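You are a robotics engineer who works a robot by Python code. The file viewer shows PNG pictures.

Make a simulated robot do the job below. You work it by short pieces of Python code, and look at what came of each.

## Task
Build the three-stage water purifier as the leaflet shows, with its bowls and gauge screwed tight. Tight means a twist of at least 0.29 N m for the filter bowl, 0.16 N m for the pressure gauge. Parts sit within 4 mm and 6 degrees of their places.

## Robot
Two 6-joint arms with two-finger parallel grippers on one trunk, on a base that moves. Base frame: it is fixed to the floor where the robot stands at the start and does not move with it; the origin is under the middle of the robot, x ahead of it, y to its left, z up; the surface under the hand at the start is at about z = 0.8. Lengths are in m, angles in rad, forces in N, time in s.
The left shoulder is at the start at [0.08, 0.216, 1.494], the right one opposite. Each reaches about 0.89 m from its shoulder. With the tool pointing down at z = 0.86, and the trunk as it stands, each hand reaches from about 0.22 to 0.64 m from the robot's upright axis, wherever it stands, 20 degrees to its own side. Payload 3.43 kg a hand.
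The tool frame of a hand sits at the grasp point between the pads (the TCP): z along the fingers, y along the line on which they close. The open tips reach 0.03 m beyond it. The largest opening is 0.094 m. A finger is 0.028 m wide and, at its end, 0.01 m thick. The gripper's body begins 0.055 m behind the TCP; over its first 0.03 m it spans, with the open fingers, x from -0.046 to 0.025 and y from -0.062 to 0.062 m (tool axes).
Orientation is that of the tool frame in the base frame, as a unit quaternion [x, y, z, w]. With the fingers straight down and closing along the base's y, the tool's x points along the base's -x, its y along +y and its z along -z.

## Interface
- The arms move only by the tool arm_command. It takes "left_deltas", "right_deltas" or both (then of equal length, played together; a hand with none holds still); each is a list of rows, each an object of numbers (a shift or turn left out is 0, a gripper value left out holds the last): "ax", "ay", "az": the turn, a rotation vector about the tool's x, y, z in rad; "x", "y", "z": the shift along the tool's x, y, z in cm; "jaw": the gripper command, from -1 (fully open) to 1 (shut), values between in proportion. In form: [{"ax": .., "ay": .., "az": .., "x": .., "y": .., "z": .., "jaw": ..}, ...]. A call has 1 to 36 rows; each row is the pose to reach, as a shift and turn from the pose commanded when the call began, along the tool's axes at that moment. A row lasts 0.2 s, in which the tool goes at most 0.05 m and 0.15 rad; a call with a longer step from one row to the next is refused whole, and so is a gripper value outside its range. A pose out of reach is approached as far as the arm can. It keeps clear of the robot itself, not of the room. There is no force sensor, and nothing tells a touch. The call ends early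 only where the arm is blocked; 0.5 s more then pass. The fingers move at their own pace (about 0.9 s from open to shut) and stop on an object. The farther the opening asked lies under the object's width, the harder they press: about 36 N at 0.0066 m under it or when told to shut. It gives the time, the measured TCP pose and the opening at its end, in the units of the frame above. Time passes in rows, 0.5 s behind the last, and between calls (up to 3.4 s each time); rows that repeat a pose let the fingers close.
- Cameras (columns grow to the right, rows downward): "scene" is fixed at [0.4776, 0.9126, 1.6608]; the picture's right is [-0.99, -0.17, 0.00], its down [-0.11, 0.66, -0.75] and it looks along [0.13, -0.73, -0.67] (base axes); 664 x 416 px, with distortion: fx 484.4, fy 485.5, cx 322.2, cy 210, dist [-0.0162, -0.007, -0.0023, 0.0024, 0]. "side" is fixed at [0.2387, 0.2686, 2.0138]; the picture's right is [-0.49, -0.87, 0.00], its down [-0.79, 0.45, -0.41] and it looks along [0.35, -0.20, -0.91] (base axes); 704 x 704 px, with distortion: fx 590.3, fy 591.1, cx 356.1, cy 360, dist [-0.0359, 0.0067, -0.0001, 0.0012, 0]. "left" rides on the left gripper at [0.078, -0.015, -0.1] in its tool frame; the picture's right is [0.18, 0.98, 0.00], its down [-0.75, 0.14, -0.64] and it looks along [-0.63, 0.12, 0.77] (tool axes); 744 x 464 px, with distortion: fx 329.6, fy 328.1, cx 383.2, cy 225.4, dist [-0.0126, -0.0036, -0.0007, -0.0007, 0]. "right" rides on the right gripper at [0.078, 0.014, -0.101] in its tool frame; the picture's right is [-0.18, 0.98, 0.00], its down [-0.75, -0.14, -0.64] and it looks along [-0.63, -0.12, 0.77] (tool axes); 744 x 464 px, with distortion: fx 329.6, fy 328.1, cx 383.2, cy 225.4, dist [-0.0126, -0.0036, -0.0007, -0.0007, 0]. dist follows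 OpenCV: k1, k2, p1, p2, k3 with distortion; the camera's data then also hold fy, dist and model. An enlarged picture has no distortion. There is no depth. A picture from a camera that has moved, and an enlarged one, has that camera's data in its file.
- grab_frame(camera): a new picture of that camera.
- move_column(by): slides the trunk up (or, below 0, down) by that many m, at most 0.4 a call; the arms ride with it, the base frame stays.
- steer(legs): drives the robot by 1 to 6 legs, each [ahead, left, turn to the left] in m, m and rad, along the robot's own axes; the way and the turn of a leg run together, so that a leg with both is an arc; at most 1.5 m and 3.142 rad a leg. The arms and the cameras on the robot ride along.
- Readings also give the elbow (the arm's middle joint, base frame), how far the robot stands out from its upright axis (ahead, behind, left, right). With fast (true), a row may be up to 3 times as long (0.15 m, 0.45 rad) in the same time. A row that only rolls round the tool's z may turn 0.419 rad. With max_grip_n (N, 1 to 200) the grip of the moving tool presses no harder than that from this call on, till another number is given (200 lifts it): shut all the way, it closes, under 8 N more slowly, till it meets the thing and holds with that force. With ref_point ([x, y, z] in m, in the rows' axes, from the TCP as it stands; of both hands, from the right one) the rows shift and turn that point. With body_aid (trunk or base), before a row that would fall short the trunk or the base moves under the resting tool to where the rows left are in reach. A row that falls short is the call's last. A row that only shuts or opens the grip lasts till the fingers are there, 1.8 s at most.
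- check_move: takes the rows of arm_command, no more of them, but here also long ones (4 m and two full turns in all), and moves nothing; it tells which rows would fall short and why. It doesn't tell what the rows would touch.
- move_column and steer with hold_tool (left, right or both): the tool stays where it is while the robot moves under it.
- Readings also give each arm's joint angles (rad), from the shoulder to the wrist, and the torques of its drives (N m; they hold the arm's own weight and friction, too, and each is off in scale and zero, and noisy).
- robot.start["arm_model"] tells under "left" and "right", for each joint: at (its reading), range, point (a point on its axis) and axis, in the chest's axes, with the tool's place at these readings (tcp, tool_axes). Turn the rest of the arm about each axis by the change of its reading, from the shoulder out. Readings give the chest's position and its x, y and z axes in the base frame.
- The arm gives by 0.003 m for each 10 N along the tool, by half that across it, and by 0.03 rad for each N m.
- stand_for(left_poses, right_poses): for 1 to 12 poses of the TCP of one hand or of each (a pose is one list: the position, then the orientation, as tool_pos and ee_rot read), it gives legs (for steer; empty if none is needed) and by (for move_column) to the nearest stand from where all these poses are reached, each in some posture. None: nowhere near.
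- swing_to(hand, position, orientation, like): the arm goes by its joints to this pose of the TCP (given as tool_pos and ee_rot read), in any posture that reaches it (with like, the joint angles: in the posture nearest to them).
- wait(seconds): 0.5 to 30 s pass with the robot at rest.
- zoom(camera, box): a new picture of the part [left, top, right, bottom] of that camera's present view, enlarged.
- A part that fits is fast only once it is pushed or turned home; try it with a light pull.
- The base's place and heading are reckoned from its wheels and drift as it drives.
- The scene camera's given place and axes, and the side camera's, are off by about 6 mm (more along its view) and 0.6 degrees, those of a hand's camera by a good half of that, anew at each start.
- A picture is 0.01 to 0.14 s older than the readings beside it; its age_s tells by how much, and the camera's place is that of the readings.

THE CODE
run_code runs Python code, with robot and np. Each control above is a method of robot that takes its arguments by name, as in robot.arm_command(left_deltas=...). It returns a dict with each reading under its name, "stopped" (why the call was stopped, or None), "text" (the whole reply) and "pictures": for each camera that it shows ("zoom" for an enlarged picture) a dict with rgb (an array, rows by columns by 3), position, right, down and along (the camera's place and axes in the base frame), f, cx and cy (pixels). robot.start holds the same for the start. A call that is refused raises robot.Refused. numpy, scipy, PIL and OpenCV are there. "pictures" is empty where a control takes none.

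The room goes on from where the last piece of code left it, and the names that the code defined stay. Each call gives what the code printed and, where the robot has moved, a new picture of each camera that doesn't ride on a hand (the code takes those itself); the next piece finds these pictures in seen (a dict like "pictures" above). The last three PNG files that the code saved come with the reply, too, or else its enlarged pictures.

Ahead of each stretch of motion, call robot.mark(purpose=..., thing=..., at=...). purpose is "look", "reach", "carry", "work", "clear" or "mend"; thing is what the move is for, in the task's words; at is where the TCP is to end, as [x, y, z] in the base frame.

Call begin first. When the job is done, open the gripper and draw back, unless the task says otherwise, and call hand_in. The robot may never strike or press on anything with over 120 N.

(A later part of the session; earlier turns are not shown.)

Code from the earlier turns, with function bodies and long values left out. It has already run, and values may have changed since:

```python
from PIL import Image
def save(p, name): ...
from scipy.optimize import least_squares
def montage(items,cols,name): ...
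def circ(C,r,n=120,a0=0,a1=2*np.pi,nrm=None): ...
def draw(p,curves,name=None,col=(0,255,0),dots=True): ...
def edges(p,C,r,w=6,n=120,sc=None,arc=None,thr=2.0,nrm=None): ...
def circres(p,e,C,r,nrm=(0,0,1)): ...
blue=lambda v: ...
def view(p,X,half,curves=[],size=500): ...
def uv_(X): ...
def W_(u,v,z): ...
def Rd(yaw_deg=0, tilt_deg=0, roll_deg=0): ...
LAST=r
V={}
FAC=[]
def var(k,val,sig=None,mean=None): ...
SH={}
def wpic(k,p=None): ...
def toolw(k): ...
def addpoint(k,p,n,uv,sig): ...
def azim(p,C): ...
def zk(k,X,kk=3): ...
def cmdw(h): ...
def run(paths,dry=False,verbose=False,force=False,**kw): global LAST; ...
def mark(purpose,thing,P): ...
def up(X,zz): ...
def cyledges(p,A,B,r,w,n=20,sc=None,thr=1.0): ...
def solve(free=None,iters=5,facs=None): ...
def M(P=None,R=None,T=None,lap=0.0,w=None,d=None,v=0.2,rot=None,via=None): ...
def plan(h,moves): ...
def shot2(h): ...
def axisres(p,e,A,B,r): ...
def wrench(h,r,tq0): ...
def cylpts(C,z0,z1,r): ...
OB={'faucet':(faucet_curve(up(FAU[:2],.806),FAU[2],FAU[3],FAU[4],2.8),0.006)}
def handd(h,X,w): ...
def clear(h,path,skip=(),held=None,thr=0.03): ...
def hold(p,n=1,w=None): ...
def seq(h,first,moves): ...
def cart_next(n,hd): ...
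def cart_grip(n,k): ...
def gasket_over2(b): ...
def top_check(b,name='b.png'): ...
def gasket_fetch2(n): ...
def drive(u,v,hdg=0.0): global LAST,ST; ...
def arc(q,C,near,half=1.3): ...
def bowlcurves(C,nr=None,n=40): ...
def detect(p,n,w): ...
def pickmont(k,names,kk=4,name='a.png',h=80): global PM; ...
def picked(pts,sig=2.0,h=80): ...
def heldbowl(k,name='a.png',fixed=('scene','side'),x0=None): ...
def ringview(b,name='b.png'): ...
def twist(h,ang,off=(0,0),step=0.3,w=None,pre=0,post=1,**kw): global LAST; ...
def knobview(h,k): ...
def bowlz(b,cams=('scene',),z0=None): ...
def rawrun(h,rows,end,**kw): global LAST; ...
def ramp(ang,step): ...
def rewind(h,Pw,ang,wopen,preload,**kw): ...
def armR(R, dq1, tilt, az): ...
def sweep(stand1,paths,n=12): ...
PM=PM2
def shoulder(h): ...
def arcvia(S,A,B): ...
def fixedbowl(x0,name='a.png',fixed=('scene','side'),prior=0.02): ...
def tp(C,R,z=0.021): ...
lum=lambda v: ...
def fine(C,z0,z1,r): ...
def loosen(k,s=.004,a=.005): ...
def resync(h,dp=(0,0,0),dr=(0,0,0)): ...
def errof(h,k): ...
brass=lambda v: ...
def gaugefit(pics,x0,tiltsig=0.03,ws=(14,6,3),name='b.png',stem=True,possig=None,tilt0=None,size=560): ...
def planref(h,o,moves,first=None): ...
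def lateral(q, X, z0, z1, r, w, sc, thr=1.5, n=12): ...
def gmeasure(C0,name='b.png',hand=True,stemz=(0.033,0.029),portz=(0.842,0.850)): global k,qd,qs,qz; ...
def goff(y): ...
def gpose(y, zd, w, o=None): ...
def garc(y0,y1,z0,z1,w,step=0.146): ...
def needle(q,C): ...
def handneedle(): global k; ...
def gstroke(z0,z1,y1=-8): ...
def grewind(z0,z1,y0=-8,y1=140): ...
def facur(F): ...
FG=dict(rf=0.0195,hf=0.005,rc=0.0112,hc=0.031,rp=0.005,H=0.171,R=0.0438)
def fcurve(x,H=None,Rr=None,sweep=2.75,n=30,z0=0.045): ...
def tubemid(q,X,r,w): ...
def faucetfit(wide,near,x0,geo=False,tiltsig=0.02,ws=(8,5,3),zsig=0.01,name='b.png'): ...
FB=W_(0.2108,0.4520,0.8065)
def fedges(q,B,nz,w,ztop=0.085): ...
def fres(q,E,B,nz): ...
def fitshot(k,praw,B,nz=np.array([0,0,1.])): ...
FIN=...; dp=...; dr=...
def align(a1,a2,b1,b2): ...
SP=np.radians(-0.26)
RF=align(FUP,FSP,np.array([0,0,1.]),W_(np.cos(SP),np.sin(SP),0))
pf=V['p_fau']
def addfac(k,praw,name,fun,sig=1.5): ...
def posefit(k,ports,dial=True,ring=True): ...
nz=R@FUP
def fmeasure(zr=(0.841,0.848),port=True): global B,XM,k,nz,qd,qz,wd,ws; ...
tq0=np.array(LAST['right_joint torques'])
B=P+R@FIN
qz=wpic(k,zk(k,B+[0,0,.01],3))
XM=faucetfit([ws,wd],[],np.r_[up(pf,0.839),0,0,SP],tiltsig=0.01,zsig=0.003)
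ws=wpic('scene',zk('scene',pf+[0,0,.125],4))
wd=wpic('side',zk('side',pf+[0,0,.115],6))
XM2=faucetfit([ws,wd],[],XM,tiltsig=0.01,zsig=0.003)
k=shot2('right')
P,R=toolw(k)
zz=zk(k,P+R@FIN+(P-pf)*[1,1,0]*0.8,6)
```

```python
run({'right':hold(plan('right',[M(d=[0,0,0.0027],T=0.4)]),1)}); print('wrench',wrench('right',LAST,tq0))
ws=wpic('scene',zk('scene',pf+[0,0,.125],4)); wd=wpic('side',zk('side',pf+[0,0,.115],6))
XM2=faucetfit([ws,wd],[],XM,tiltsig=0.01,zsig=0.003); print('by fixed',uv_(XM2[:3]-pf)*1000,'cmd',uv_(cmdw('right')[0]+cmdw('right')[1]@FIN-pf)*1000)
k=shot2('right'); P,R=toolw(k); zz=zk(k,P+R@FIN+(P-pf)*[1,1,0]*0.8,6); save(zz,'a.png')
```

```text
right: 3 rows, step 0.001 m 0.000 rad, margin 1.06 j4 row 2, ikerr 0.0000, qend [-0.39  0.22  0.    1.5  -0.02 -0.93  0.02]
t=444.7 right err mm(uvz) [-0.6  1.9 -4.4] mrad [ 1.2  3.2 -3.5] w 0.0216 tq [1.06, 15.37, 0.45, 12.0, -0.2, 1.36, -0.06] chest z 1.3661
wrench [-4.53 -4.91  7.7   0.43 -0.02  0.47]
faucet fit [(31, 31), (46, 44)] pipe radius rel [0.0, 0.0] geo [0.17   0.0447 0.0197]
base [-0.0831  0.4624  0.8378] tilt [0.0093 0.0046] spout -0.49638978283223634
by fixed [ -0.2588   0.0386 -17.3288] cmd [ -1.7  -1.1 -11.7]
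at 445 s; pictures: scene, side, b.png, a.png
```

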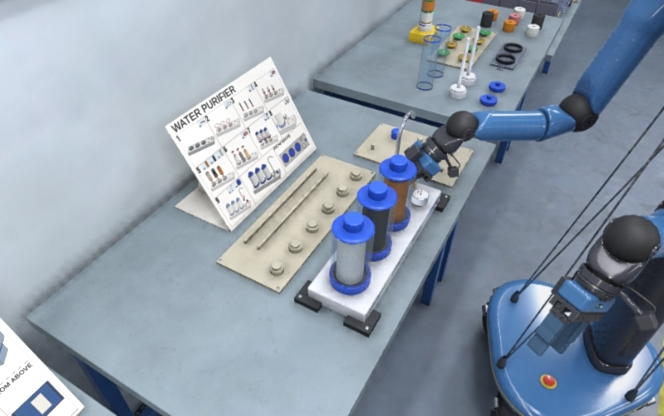

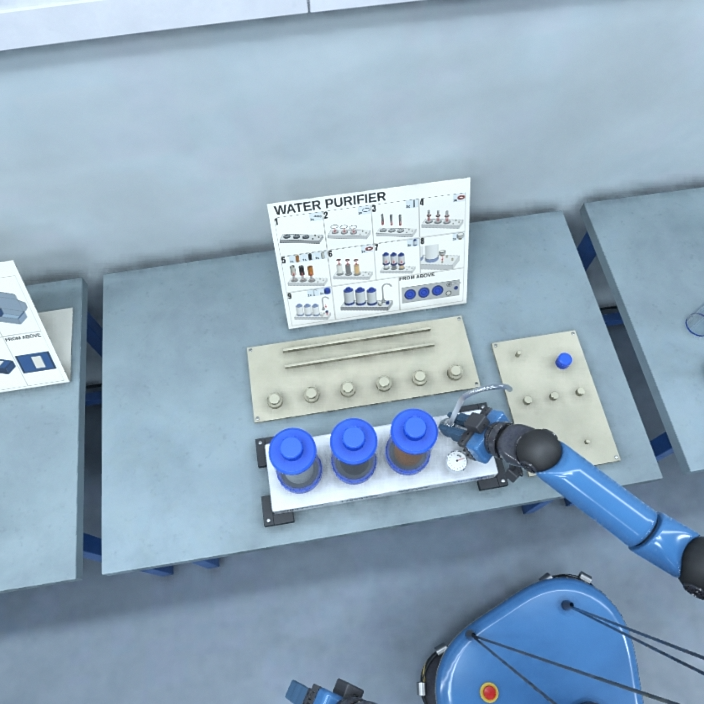

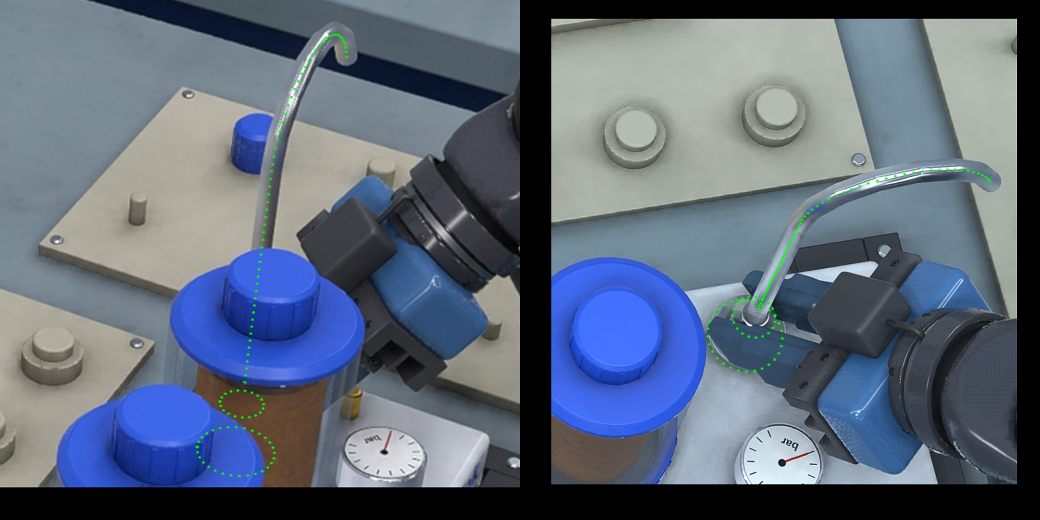

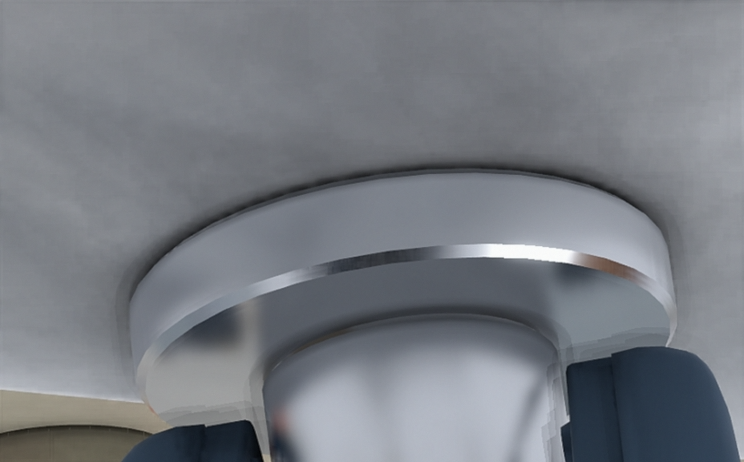

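```python
XFM=np.r_[up(pf,0.8385),0,0,SP]
OB['faucet']=(fcurve(XFM,sweep=3.0,n=40,z0=0.035),0.0055)
OB['fbase']=(np.r_[cylpts(pf,0.8385,0.8436,0.02)[0],circ(up(pf,0.8436),0.015,20),cylpts(pf,0.8436,0.87,0.011)[0]],0.0)
OB['ports']=cylpts(V['p_cap'],0.8385,0.856,.005)
OB['pegs']=(np.r_[OB['pegs'][0],cylpts(FB,0.8065,0.826,0.006)[0]],0.0)
qs=wpic('scene',zk('scene',V['cap'],6)); qd=wpic('side',zk('side',V['cap'],6))
def capedges(q,B,nz,w,CG):
    hand=q['shot'] not in('scene','side')
    E=[('c',edges(q,B+nz*0.0005,CG['r'],w,24,blue,arc(q,B,1,1.1),3,nrm=nz),0),('c',edges(q,B+nz*CG['h'],CG['rt'],w,16,blue,arc(q,B,0,0.7),3,nrm=nz),1),
       ('a',cyledges(q,B+nz*0.003,B+nz*0.021,CG['r'],w,14,blue,3),0)]
    return [e for e in E if len(e[1])>1]
def capres(q,E,B,nz,CG): return [axisres(q,e,B,B+nz*0.02,CG['r']) if t=='a' else (circres(q,e,B+nz*CG['h'],CG['rt'],nz) if top else circres(q,e,B+nz*0.0005,CG['rb'],nz)) for t,e,top in E]
CG=dict(r=0.0155,rb=0.015,rt=0.0135,h=0.0275); x=np.r_[V['cap'][:2],CG['r'],CG['rb'],CG['rt'],CG['h']]; Z=np.array([0,0,1.])
for w in(8,4,2.5):
    cg=dict(r=x[2],rb=x[3],rt=x[4],h=x[5]); EE=[(q,capedges(q,np.r_[x[:2],0.8065],Z,w,cg)) for q in(qs,qd)]
    s=least_squares(lambda y:np.concatenate([np.concatenate(capres(q,E,np.r_[y[:2],0.8065],Z,dict(r=y[2],rb=y[3],rt=y[4],h=y[5]))) for q,E in EE]),x,loss='cauchy',x_scale=.001); x=s.x
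CG=dict(r=x[2],rb=x[3],rt=x[4],h=x[5]); CB=np.r_[x[:2],0.8065]; print(uv_(CB),CG,np.median(np.abs(s.fun)))
def capcur(B,nz=Z): return [circ(B,CG['rb'],30,nrm=nz),circ(B+nz*CG['h'],CG['rt'],30,nrm=nz)]
montage([view(q,CB+[0,0,.013],.028,capcur(CB),560)['im'] for q in(qs,qd)],2,'a.png')
Rc=Rd(30,40); Cc=up(CB,0.8262); PreC=tp(Cc,Rc,0.022+0.035); P,R=cmdw('right')
first=[(P+[0,0,-0.004],R,0.044)]*3
back=-R[:,2]*0.045
pr=seq('right',first,[M(d=back,T=0.8),M(PreC,via=[P+back+W_(0.09,-0.02,0.015),PreC+W_(-0.04,-0.06,0.04)],lap=0.2,v=0.2),M(R=Rc,lap=1.8,T=1.6)])
pr=hold(pr,2)
run({'right':pr},dry=True); clear('right',pr,thr=0.05);
for i,(p,r_,w) in enumerate(pr[:12]): d=handd('right',(OB['faucet'][0]-p)@r_,w); print(i+1,round(min(v.min() for v in d.values())*1000-5.5),end='; ')
```

```text
[0.2115 0.5753 0.8065] {'r': np.float64(0.015193930933527304), 'rb': np.float64(0.014302701310970133), 'rt': np.float64(0.014484748980114485), 'h': np.float64(0.0258001141057166)} 0.3189594717798089
right: 20 rows, step 0.036 m 0.045 rad, margin 0.67 j4 row 11, ikerr 0.0000, qend [ 0.31  0.14  0.    1.6   0.33 -1.11 -0.52]
CHECK every row is in reach
clear right gauge/finger 7mm@5; fbase/tip 7mm@2; gauge/tip 10mm@7; manifold/tip 10mm@2; fbase/finger 11mm@2; faucet/tip 14mm@5; faucet/finger 14mm@2; faucet/body 16mm@1; cap/tip 18mm@19; M3/tip 20mm@2; gauge/mount 21mm@2; M3/finger 21mm@2; manifold/finger 23mm@2; gauge/body 26mm@2; M3/body 27mm@2; faucet/mount 28mm@2; ports/tip 30mm@9; tray/tip 32mm@19; pegs/tip 33mm@16; manifold/cam 34mm@2; cap/finger 34mm@19; pegs/finger 36mm@19; ports/finger 36mm@5; faucet/wrist 38mm@1; ports/mount 40mm@2; M3/mount 40mm@1; ports/body 44mm@2; tray/finger 45mm@19
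1 14; 2 14; 3 14; 4 14; 5 14; 6 17; 7 18; 8 21; 9 34; 10 50; 11 64; 12 75;
at 445 s; pictures: scene, side, a.png
```

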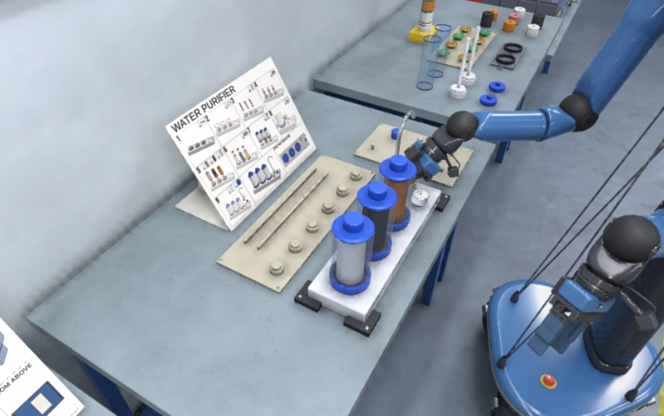

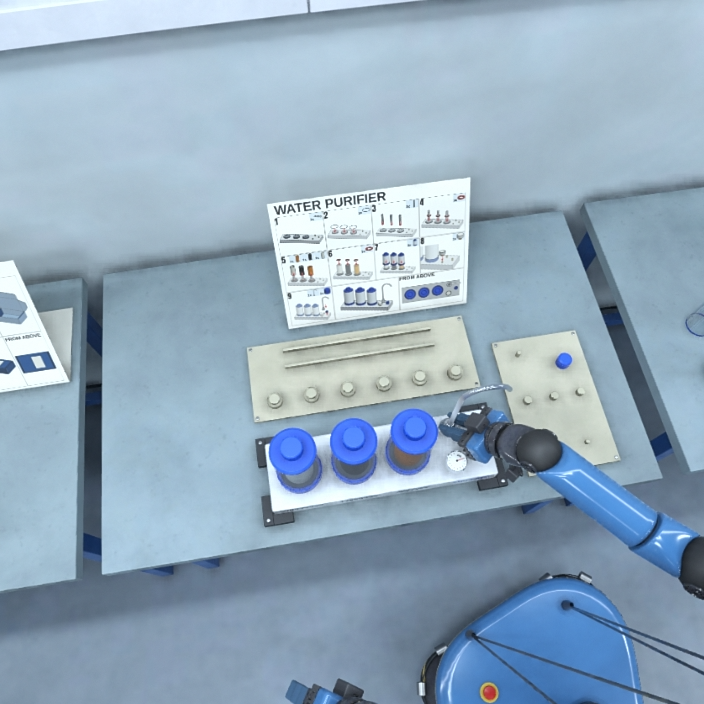

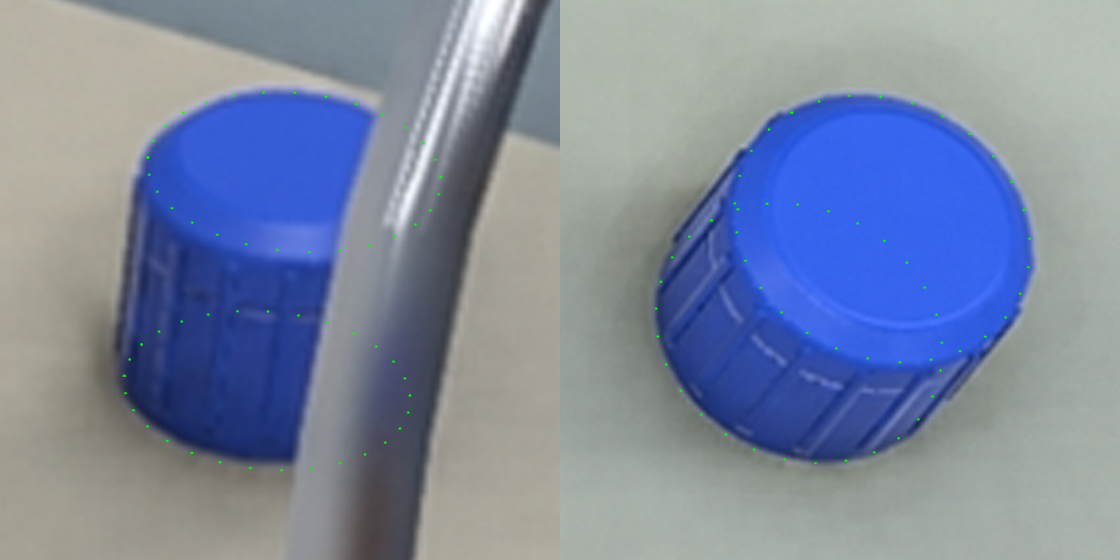

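```python
first=[(P+[0,0,-0.004],R,0.034)]*3
back=-R[:,2]*0.045+[0,0,0.003]
pr=seq('right',first,[M(d=back,T=0.8),M(PreC,via=[P+back+W_(0.09,-0.025,0.012),PreC+W_(-0.04,-0.06,0.04)],lap=0.2,v=0.2),M(R=Rc,lap=1.6,T=1.4,w=0.046)])
pr=hold(pr,2)
res=clear('right',pr,thr=0.03)
assert min(m for (n_,p_),(m,i) in res.items() if n_=='gauge')>0.010
mark('reach','cap',tp(Cc,Rc,0.022))
run({'right':pr})
def capshot(k,B,ws_=(12,6,3),name='a.png',zoom=2.5):
    praw=zk(k,B+[0,0,.012],zoom); n0=len(FAC)
    for w in ws_:
        del FAC[n0:]; E=capedges(wpic(k,praw),B,Z,w,CG); addfac(k,praw,'cap',lambda q,E=E:np.concatenate(capres(q,E,B,Z,CG)),2.0); solve([k],4)
    q=wpic(k,praw); print([(len(r_),np.median(r_).round(1),np.median(np.abs(r_)).round(1)) for r_ in capres(q,E,B,Z,CG)]); del FAC[n0:]
    draw(q,capcur(B),name); return q
k=shot2('right'); loosen(k,.002,.003); qz=capshot(k,CB)
P,R=toolw(k); dp,dr=errof('right',k); print('err',uv_(dp)*1000,uv_(dr),'cap in tool',R.T@(Cc-P))
ws=wpic('scene',zk('scene',pf+[0,0,.125],4)); wd=wpic('side',zk('side',pf+[0,0,.105],6))
XM2=faucetfit([ws,wd],[],XM,tiltsig=0.01,zsig=0.003); print('faucet',uv_(XM2[:3]-pf)*1000)
```

```text
clear right fbase/tip 4mm@2; fbase/finger 6mm@2; faucet/finger 9mm@2; faucet/tip 9mm@4; gauge/finger 9mm@2; manifold/tip 10mm@2; gauge/tip 14mm@5; faucet/body 16mm@1; cap/tip 18mm@19; gauge/mount 21mm@2; manifold/finger 23mm@2; M3/tip 24mm@2; M3/finger 25mm@2; gauge/body 26mm@2; faucet/mount 26mm@2; M3/body 27mm@2
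Traceback (most recent call last):
  File "code186", line 6, in <module>
    assert min(m for (n_,p_),(m,i) in res.items() if n_=='gauge')>0.010
           ^^^^^^^^^^^^^^^^^^^^^^^^^^^^^^^^^^^^^^^^^^^^^^^^^^^^^^^^^^^^
AssertionError
at 445 s; pictures: none, as the robot has not moved
```

```python
mark('reach','cap',tp(Cc,Rc,0.022))
run({'right':pr})
def capshot(k,B,ws_=(12,6,3),name='a.png',zoom=2.5):
    praw=zk(k,B+[0,0,.012],zoom); n0=len(FAC)
    for w in ws_:
        del FAC[n0:]; E=capedges(wpic(k,praw),B,Z,w,CG); addfac(k,praw,'cap',lambda q,E=E:np.concatenate(capres(q,E,B,Z,CG)),2.0); solve([k],4)
    q=wpic(k,praw); print([(len(r_),np.median(r_).round(1),np.median(np.abs(r_)).round(1)) for r_ in capres(q,E,B,Z,CG)]); del FAC[n0:]
    draw(q,capcur(B),name); return q
k=shot2('right'); loosen(k,.002,.003); qz=capshot(k,CB)
P,R=toolw(k); dp,dr=errof('right',k); print('err',uv_(dp)*1000,uv_(dr),'cap in tool',R.T@(Cc-P))
ws=wpic('scene',zk('scene',pf+[0,0,.125],4)); wd=wpic('side',zk('side',pf+[0,0,.105],6))
XM2=faucetfit([ws,wd],[],XM,tiltsig=0.01,zsig=0.003); print('faucet',uv_(XM2[:3]-pf)*1000)
```

```text
right: 20 rows, step 0.036 m 0.056 rad, margin 0.66 j4 row 11, ikerr 0.0000, qend [ 0.31  0.14  0.    1.6   0.33 -1.11 -0.52]
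t=448.8 right err mm(uvz) [-0.7  0.  -1.2] mrad [ 2.  -0.8 -6.8] w 0.0455 tq [-0.46, 10.9, 0.18, 7.81, 0.19, 0.76, 0.07] chest z 1.3676
[(5, np.float64(-1.1), np.float64(1.1)), (16, np.float64(-0.4), np.float64(0.5)), (28, np.float64(-0.3), np.float64(0.3))]
err [ 0.8925  0.7346 -2.0048] [ 0.0004  0.0036 -0.0065] cap in tool [-0.001   0.0013  0.0553]
faucet fit [(31, 28), (38, 37)] pipe radius rel [0.0, -0.01] geo [0.17   0.0447 0.0197]
base [-0.0837  0.4617  0.8382] tilt [0.0112 0.0081] spout -0.5299814138334576
faucet [ -0.8102  -0.6203 -17.0053]
at 449 s; pictures: scene, side, a.png, b.png
```

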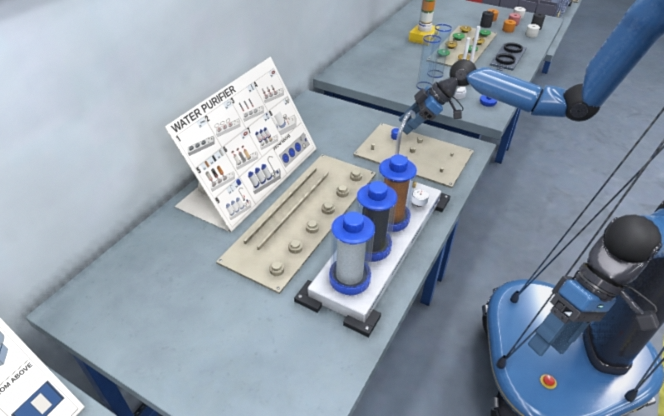

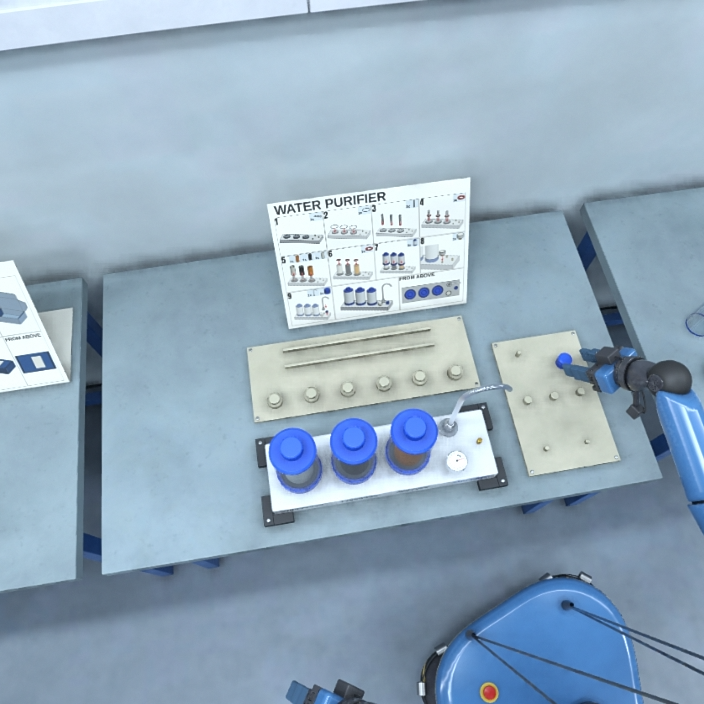

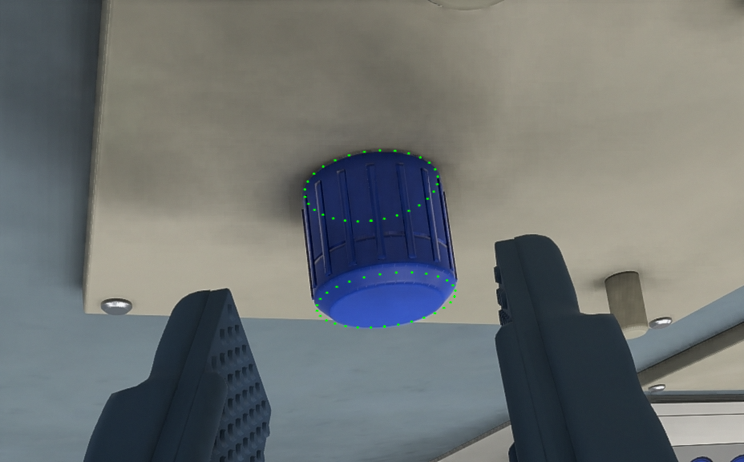

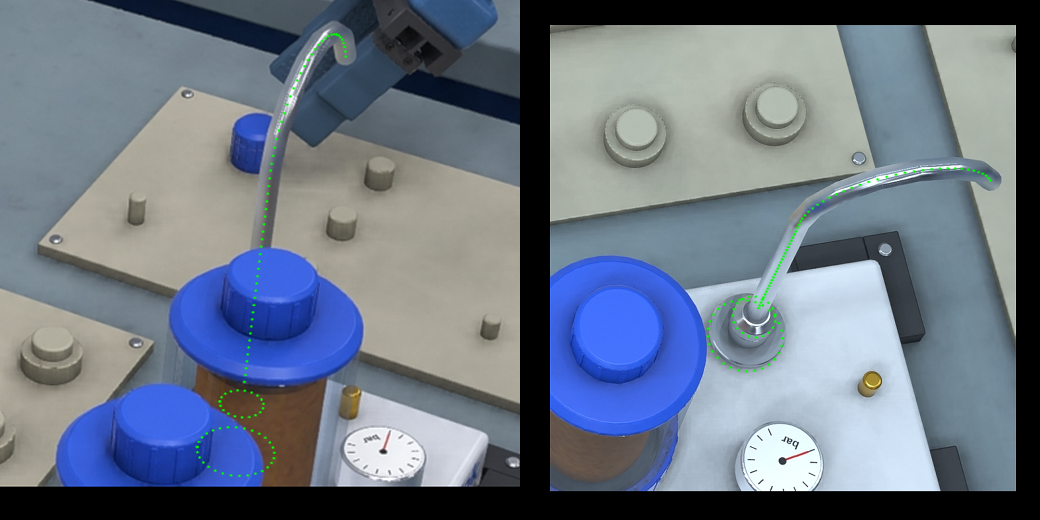

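```python
resync('right',dp*0.8,dr*0.5)
G=tp(Cc,Rc,0.022)
run({'right':hold(plan('right',[M(G,Rc,T=1.0)]),1)})
k=shot2('right'); loosen(k,.002,.003); qz=capshot(k,CB)
P,R=toolw(k); dp,dr=errof('right',k); print('err',uv_(dp)*1000,uv_(dr),'cap in tool',R.T@(Cc-P))
```

```text
right: 6 rows, step 0.010 m 0.001 rad, margin 0.92 j6 row 1, ikerr 0.0000, qend [ 0.28  0.2   0.    1.43  0.34 -1.   -0.54]
t=450.2 right err mm(uvz) [ 0.3 -0.3  0.2] mrad [ 2.2 -1.2  1.6] w 0.0455 tq [-0.39, 11.86, 0.18, 7.98, 0.25, 0.7, 0.06] chest z 1.3676
[(12, np.float64(-1.3), np.float64(1.3)), (16, np.float64(-1.0), np.float64(1.0)), (27, np.float64(-1.1), np.float64(1.1))]
err [ 1.4771  1.2335 -1.3534] [-0.0023  0.0009  0.0021] cap in tool [-0.0006  0.0018  0.0208]
at 450 s; pictures: scene, side, a.png
```

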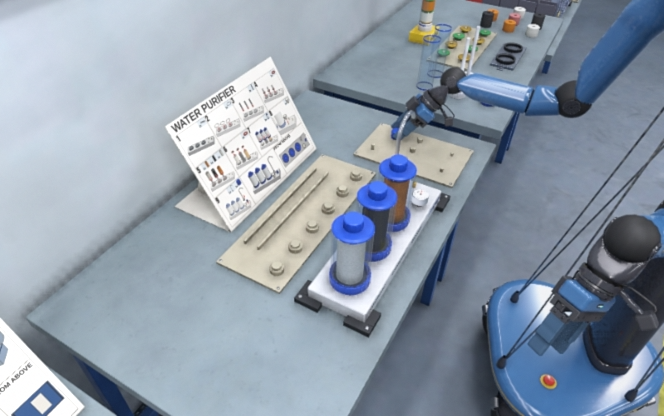

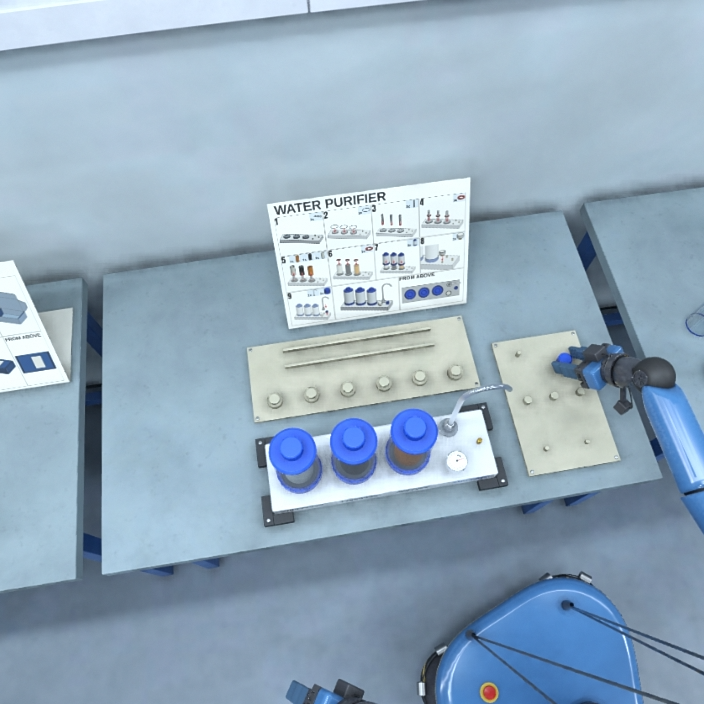

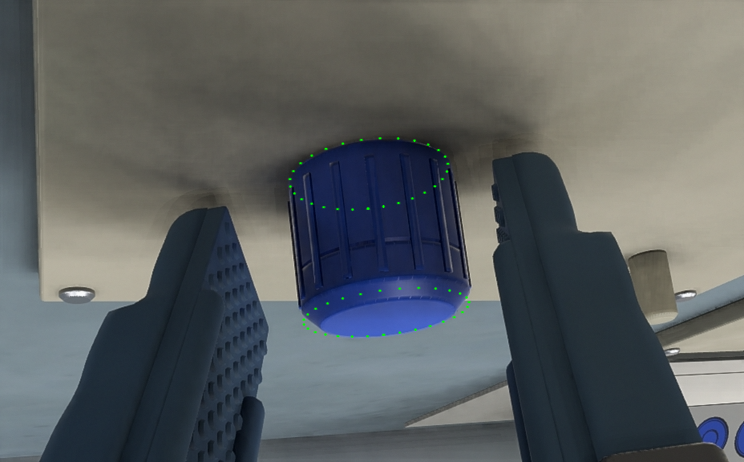

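```python
resync('right',dp*0.85)
P,R=cmdw('right'); pc=V['p_cap']
mark('carry','cap',tp(up(pc,0.8587),Rd(48,40),0.022))
run({'right':[(G,R,0.046),(G,R,0.0),(G,R,0.0)]},max_grip_n=24)
print(LAST['right_gripper_width'])
if abs(LAST['right_gripper_width']-0.029)<0.003:
    k=shot2('right'); loosen(k,.002,.003); qz0=capshot(k,CB,name='b.png'); P,R=toolw(k); dp,dr=errof('right',k); print('err',uv_(dp)*1000,uv_(dr),'cap in tool',R.T@(Cc-P),'up in tool',R[2])
    CIN=R.T@(CB-P); CUP=R[2].copy()
    run({'right':plan('right',[M(d=[0,0,0.032],T=1.0)])}); OB.pop('cap')
    k=shot2('right'); P,R=toolw(k); B=P+R@CIN; nz=R@CUP; qz=wpic(k,zk(k,B+[0,0,.012],2.5)); draw(qz,capcur(B,nz),'a.png')
    print([(len(r_),np.median(r_).round(1),np.median(np.abs(r_)).round(1)) for r_ in capres(qz,capedges(qz,B,nz,5,CG),B,nz,CG)])
```

```text
right: 3 rows, step 0.002 m 0.000 rad, margin 1.00 j6 row 1, ikerr 0.0000, qend [ 0.28  0.2   0.    1.43  0.34 -1.   -0.54]
t=451.7 right err mm(uvz) [-1.9 -3.2  0.5] mrad [ 2.9 -0.1  1.5] w 0.0291 tq [-0.31, 12.7, 0.43, 8.27, 0.29, 0.64, 0.05] chest z 1.3676
0.0291
[(5, np.float64(-0.9), np.float64(0.9)), (16, np.float64(-0.5), np.float64(0.6)), (11, np.float64(0.3), np.float64(1.2))]
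err [-0.0756  0.7417 -1.3036] [-0.0015  0.0038  0.0038] cap in tool [-0.0003  0.0002  0.0206] up in tool [-0.6432  0.004  -0.7657]
right: 5 rows, step 0.010 m 0.000 rad, margin 0.91 j6 row 5, ikerr 0.0000, qend [ 0.28  0.2   0.    1.53  0.32 -1.1  -0.5 ]
t=453.0 right err mm(uvz) [-1.5 -1.4  1.2] mrad [2.9 0.2 1. ] w 0.0291 tq [0.59, 12.28, 0.38, 8.7, 0.33, 0.61, -0.04] chest z 1.3676
[(19, np.float64(-0.1), np.float64(0.3)), (16, np.float64(-0.5), np.float64(0.6))]
at 453 s; pictures: scene, side, b.png, a.png
```

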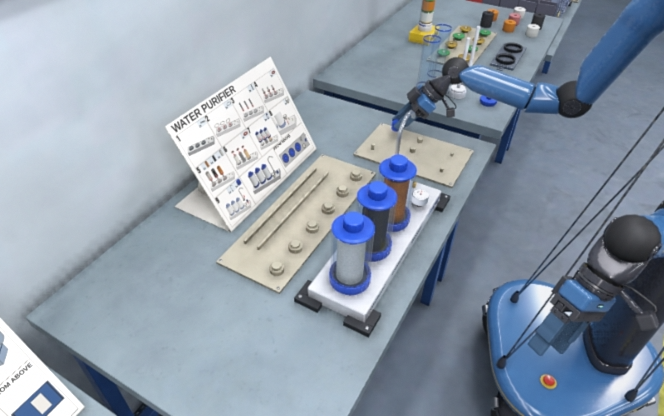

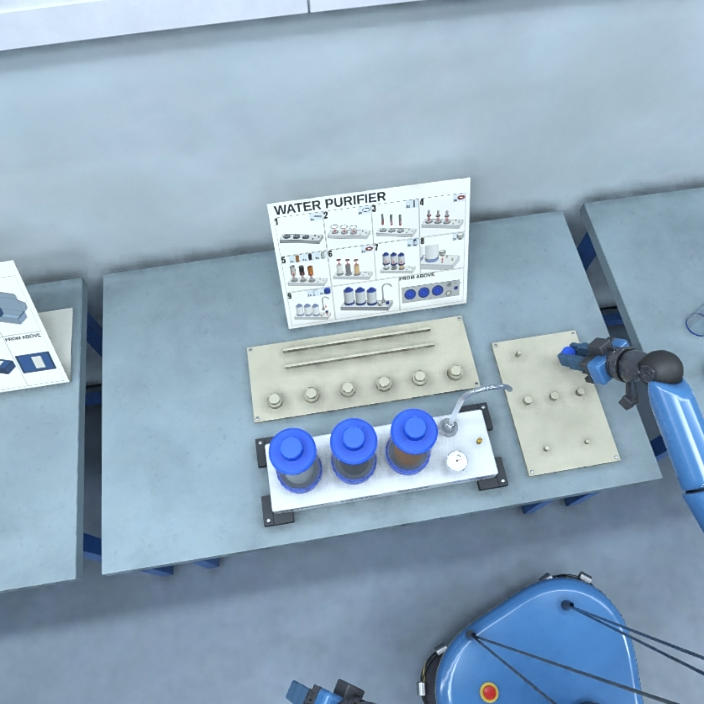

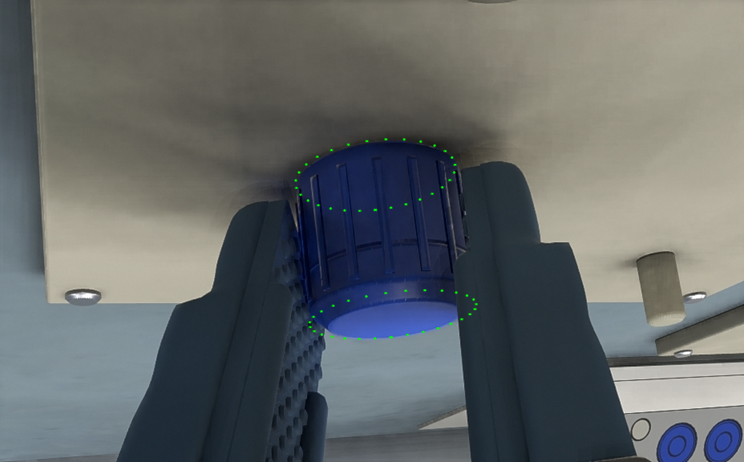

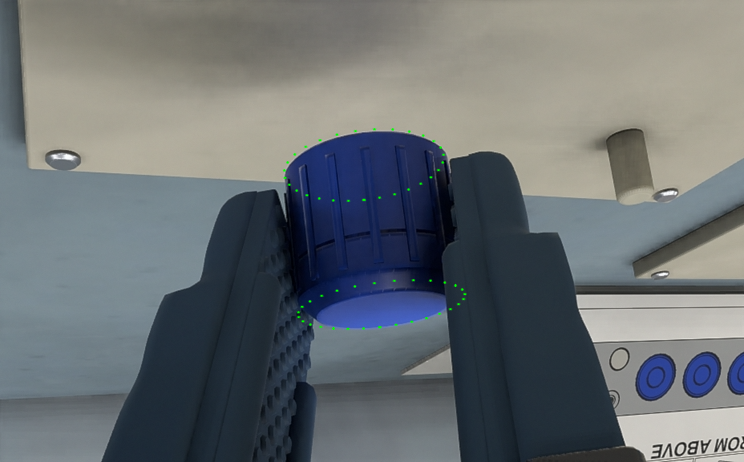

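```python
RC=align(CUP,np.array([0,1.,0]),Z,Rd(48,40)[:,1])
P,R=cmdw('right'); A=P+R@CIN; Hc=pc+[0,0,0.009]
pr=planref('right',CIN,[M(Hc,via=[A+W_(-0.02,-0.04,0.05),Hc+W_(0.07,-0.02,0.025)],T=2.6),M(R=RC,lap=2.6,T=2.0)])
pr=hold(pr,2)
res=clear('right',pr,held=(CIN,0.0155,0,0.028),thr=0.05)
if min(m for (n_,p_),(m,i) in res.items() if n_ in('gauge','faucet','fbase','M3'))>0.018:
    run({'right':pr})
    k=shot2('right'); loosen(k); P,R=toolw(k); B=P+R@CIN; nz=R@CUP; print('by reading',uv_(B-pc)*1000,uv_(nz))
    save(SH[k]['pic'],'c.png')
    qs=wpic('scene',zk('scene',B,6)); qd=wpic('side',zk('side',B,6))
    montage([view(q,B+[0,0,.005],.035,capcur(B)+[circ(pc,0.0047,12)],560)['im'] for q in(qs,qd)],2,'b.png')
    posefit(k,[(pc,(0.842,0.852))]); P,R=toolw(k); B=P+R@CIN; nz=R@CUP; print('by hand cam',uv_(B-pc)*1000,uv_(nz))
```

```text
clear right ports/held 9mm@14; ports/tip 12mm@14; manifold/held 26mm@14; ports/finger 28mm@14; manifold/tip 30mm@14; faucet/body 34mm@13; tray/held 34mm@1; gauge/held 35mm@14; tray/tip 37mm@1; gauge/tip 38mm@14; gauge/finger 40mm@14; fbase/held 40mm@14; fbase/tip 43mm@13; manifold/finger 43mm@14; faucet/tip 46mm@13; faucet/held 47mm@13; pegs/held 49mm@4
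right: 15 rows, step 0.030 m 0.045 rad, margin 0.68 j4 row 8, ikerr 0.0000, qend [-0.31  0.08  0.    1.75  0.12 -1.15 -0.18]
t=456.1 right err mm(uvz) [-2.2 -2.8  2.6] mrad [4.7 4.2 1. ] w 0.0291 tq [0.11, 9.73, 0.21, 8.59, 0.14, 0.68, 0.0] chest z 1.3676
by reading [-2.0629 -1.7726 11.2507] [0.0047 0.0054 1.    ]
sh133/port:0.7 sh133/dial:0.1 sh133/ring:0.1
by hand cam [ 0.3942 -2.9815 11.0335] [0.0098 0.0073 0.9999]
at 456 s; pictures: scene, side, c.png, b.png, a.png
```

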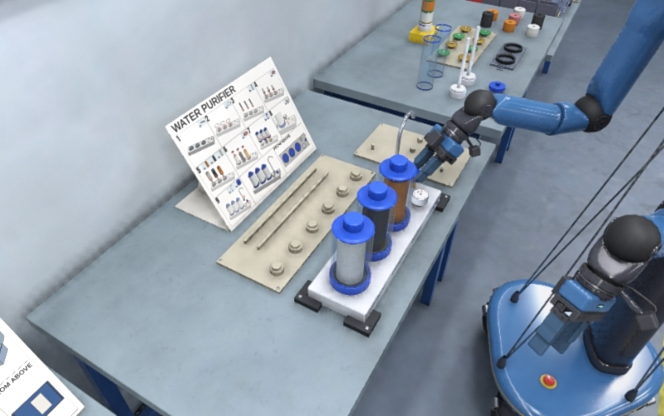

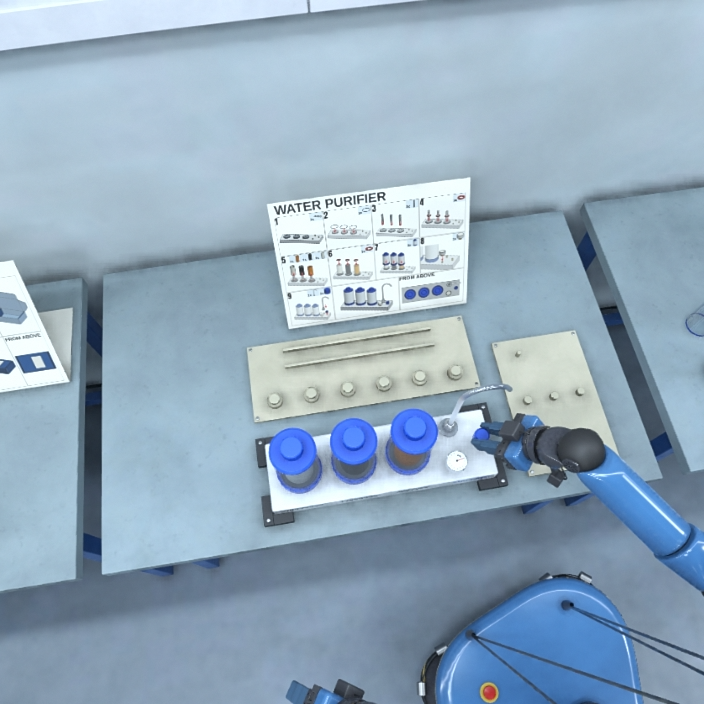

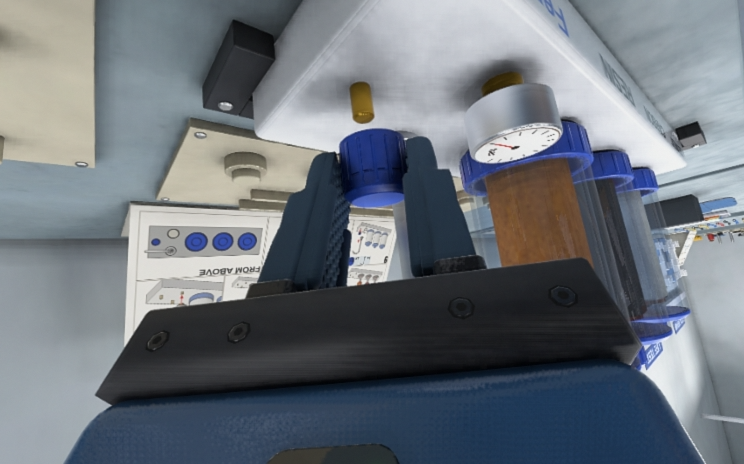

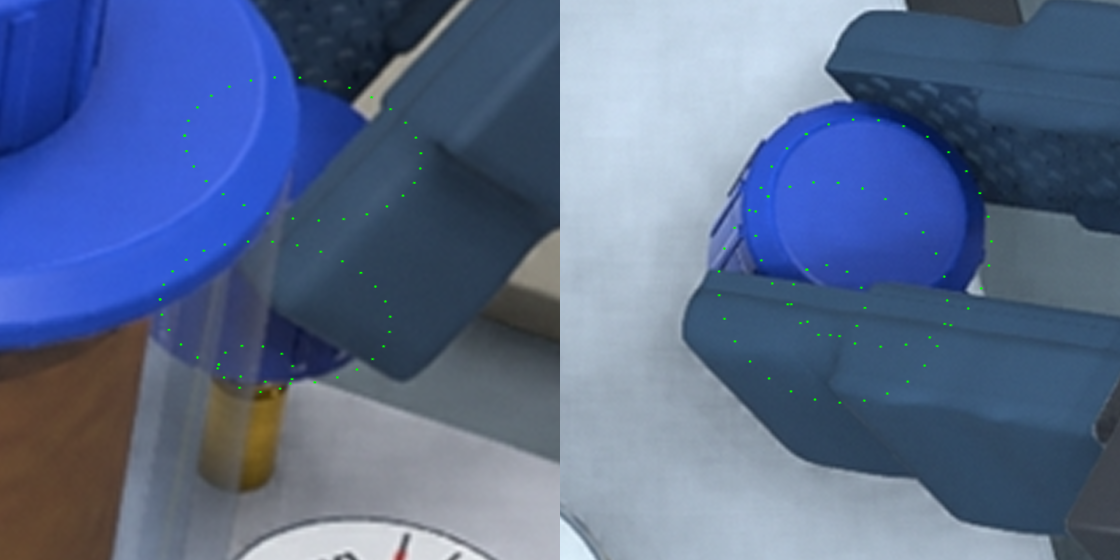

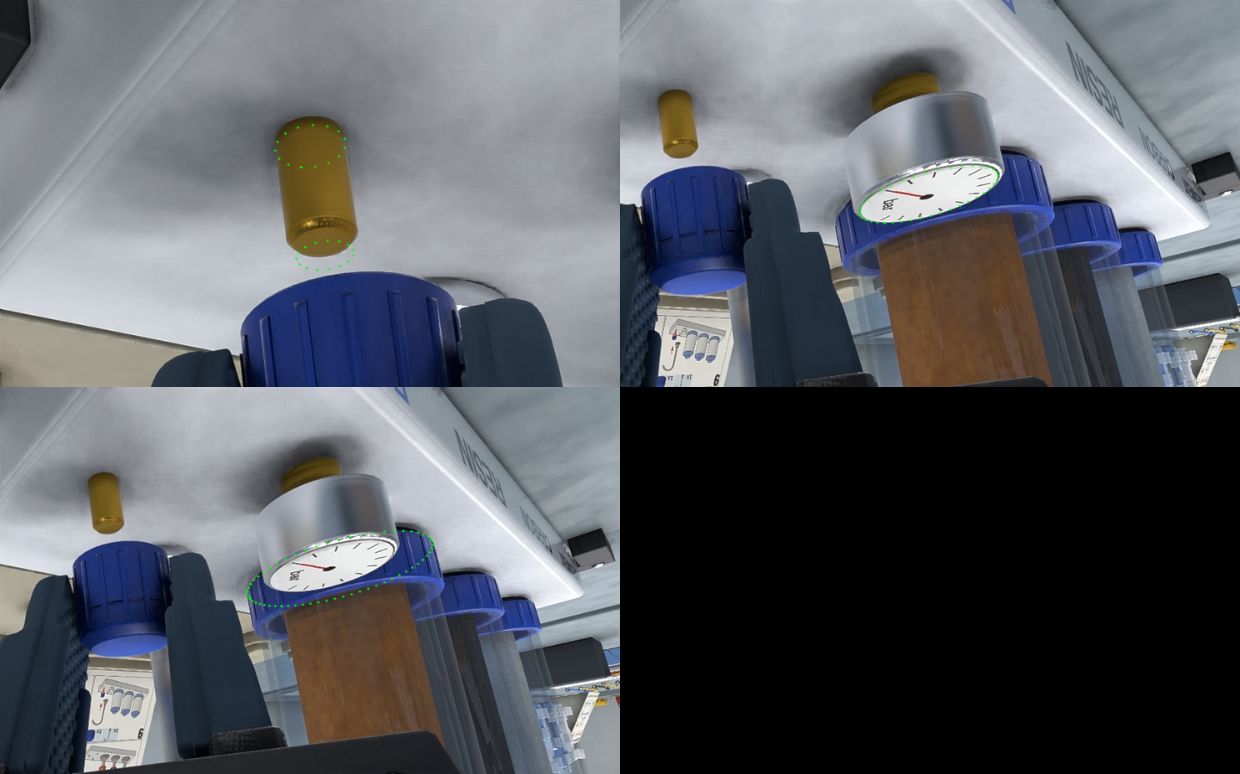

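```python
pickmont(k,['p_cap','c3','t1d','t2a','c2'],4,'a.png',h=100)
wd=wpic('side',wd)
v0=view(wd,pc,.012,[circ(pc,0.0036,16),circ(up(pc,0.8385),0.0047,16)],400)['im']; v1=view(qs,pc-[0,0,.008],.015,[circ(pc,0.0036,16),circ(up(pc,0.8385),0.0047,16)],400)['im']; ws=wpic('scene',ws); v2=view(ws,pc-[0,0,.008],.015,[circ(pc,0.0036,16),circ(up(pc,0.8385),0.0047,16)],400)['im']
montage([v0,v1,v2],3,'b.png')
print([ (f[2],np.round(f[1](*[V[a] for a in f[0]]),1)) for f in FAC if f[2][1]=='p_cap'])
```

```text
[(('scene', 'p_cap'), array([ 0.5, -0.1])), (('side', 'p_cap'), array([ 0. , -0.7])), (('sh48', 'p_cap'), array([ 1.2, -0.7])), (('sh61', 'p_cap'), array([-0.1, -0.3])), (('sh80', 'p_cap'), array([-0.8,  0.3])), (('sh81', 'p_cap'), array([-0.6,  1.6])), (('sh88', 'p_cap'), array([1.2, 0.9]))]
at 456 s; pictures: a.png, b.png
```

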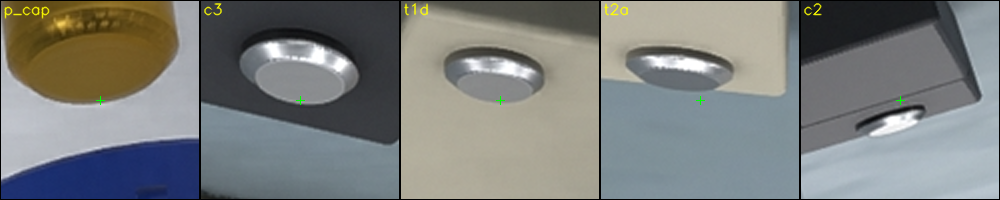

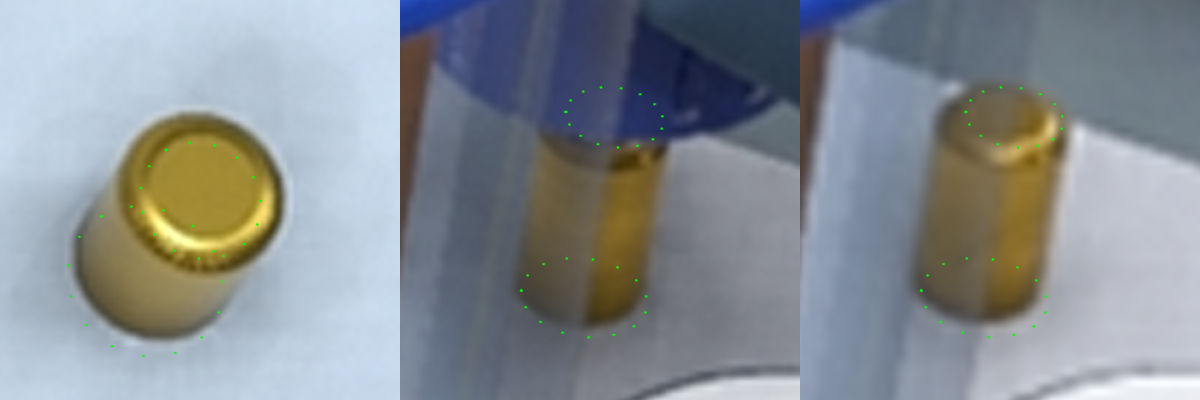

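```python
x=np.r_[pc[:2],0.855]
for w in(7,4,2.5):
    E=[(wd,'c',edges(wd,x-[0,0,.0012],0.0047,w,20,brass,arc(wd,x,0,1.3),2),-.0012),(wd,'c',edges(wd,up(x,0.839),0.0047,w,20,brass,arc(wd,x,1,1.2),2),None),(wd,'a',cyledges(wd,up(x,0.841),up(x,0.853),0.0047,w,8,brass,2),0)]
    E+=[(q,'a',cyledges(q,up(x,0.841),up(x,0.851),0.0047,w,12,brass,1),0) for q in(qs,ws)]+[(qs,'c',edges(qs,up(x,0.839),0.0047,w,20,brass,arc(qs,x,1,1.0),1),None)]
    E=[e for e in E if len(e[2])>1]
    f_=lambda y:[axisres(q,e,up(y,.84),up(y,.85),.0047) if t=='a' else circres(q,e,up(y,y[2]+dz if dz else y[2]-0.016),0.0047) for q,t,e,dz in E]
    s=least_squares(lambda y:np.concatenate(f_(y)),x,loss='cauchy',x_scale=.001); x=s.x
print(uv_(x-pc)*1000,x[2],[(len(r_),np.median(r_).round(1)) for r_ in f_(x)])
PC=x.copy()
picked([None,(300,80),(495,86),(681,78),(893,123)],sig=3.0,h=100)
kk_,p_,n_,uv_p=PM[0]; var('pcap2',PC,[.0003]*3); addpoint(k,p_,'pcap2',uv_p+(np.array([88,68])-100)/2,3.0)
posefit(k,[(PC,(0.842,0.852))]); P,R=toolw(k); B=P+R@CIN; nz=R@CUP; print('by hand cam',uv_(B-PC)*1000,uv_(nz))
def capside(B0):
    q=wpic('side',zk('side',B0+[0,0,.02],6)); y=B0.copy()
    for w in(14,6,3):
        a=azim(q,y); E=[(edges(q,y+Z*CG['h'],CG['rt'],w,30,blue,(a-0.2,a+1.9),4),CG['h'],CG['rt']),(edges(q,y+Z*CG['h'],CG['rt'],w,12,blue,(a-1.5,a-0.9),4),CG['h'],CG['rt'])]
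        E=[e for e in E if len(e[0])>1]
        s=least_squares(lambda t:np.concatenate([circres(q,e,np.r_[t,B0[2]+dz],r) for e,dz,r in E]),y[:2],loss='cauchy',f_scale=max(1,w/4),x_scale=.001); y=np.r_[s.x,B0[2]]
    print('side',uv_(y-PC)*1000,[len(e[0]) for e in E],np.median(np.abs(s.fun)).round(2)); Image.fromarray(view(q,y+[0,0,.02],.028,capcur(y),560)['im']).save('b.png'); return y
Bs=capside(B)
```

```text
[ 0.697   0.9111 -0.7127] 0.8551990273974933 [(20, np.float64(0.3)), (20, np.float64(0.4)), (12, np.float64(-0.5)), (24, np.float64(-0.5)), (24, np.float64(-0.5)), (20, np.float64(0.0))]
sh133/c3:0.5 sh133/t1d:0.7 sh133/t2a:0.6 sh133/c2:1.5 sh133/pcap2:1.6 sh133/port:0.8 sh133/dial:0.2 sh133/ring:0.3
by hand cam [ 0.3147 -3.084  12.3623] [0.0057 0.0042 1.    ]
side [-3.1201 -0.4975 12.3623] [22, 11] 0.53
at 456 s; pictures: a.png, b.png
```

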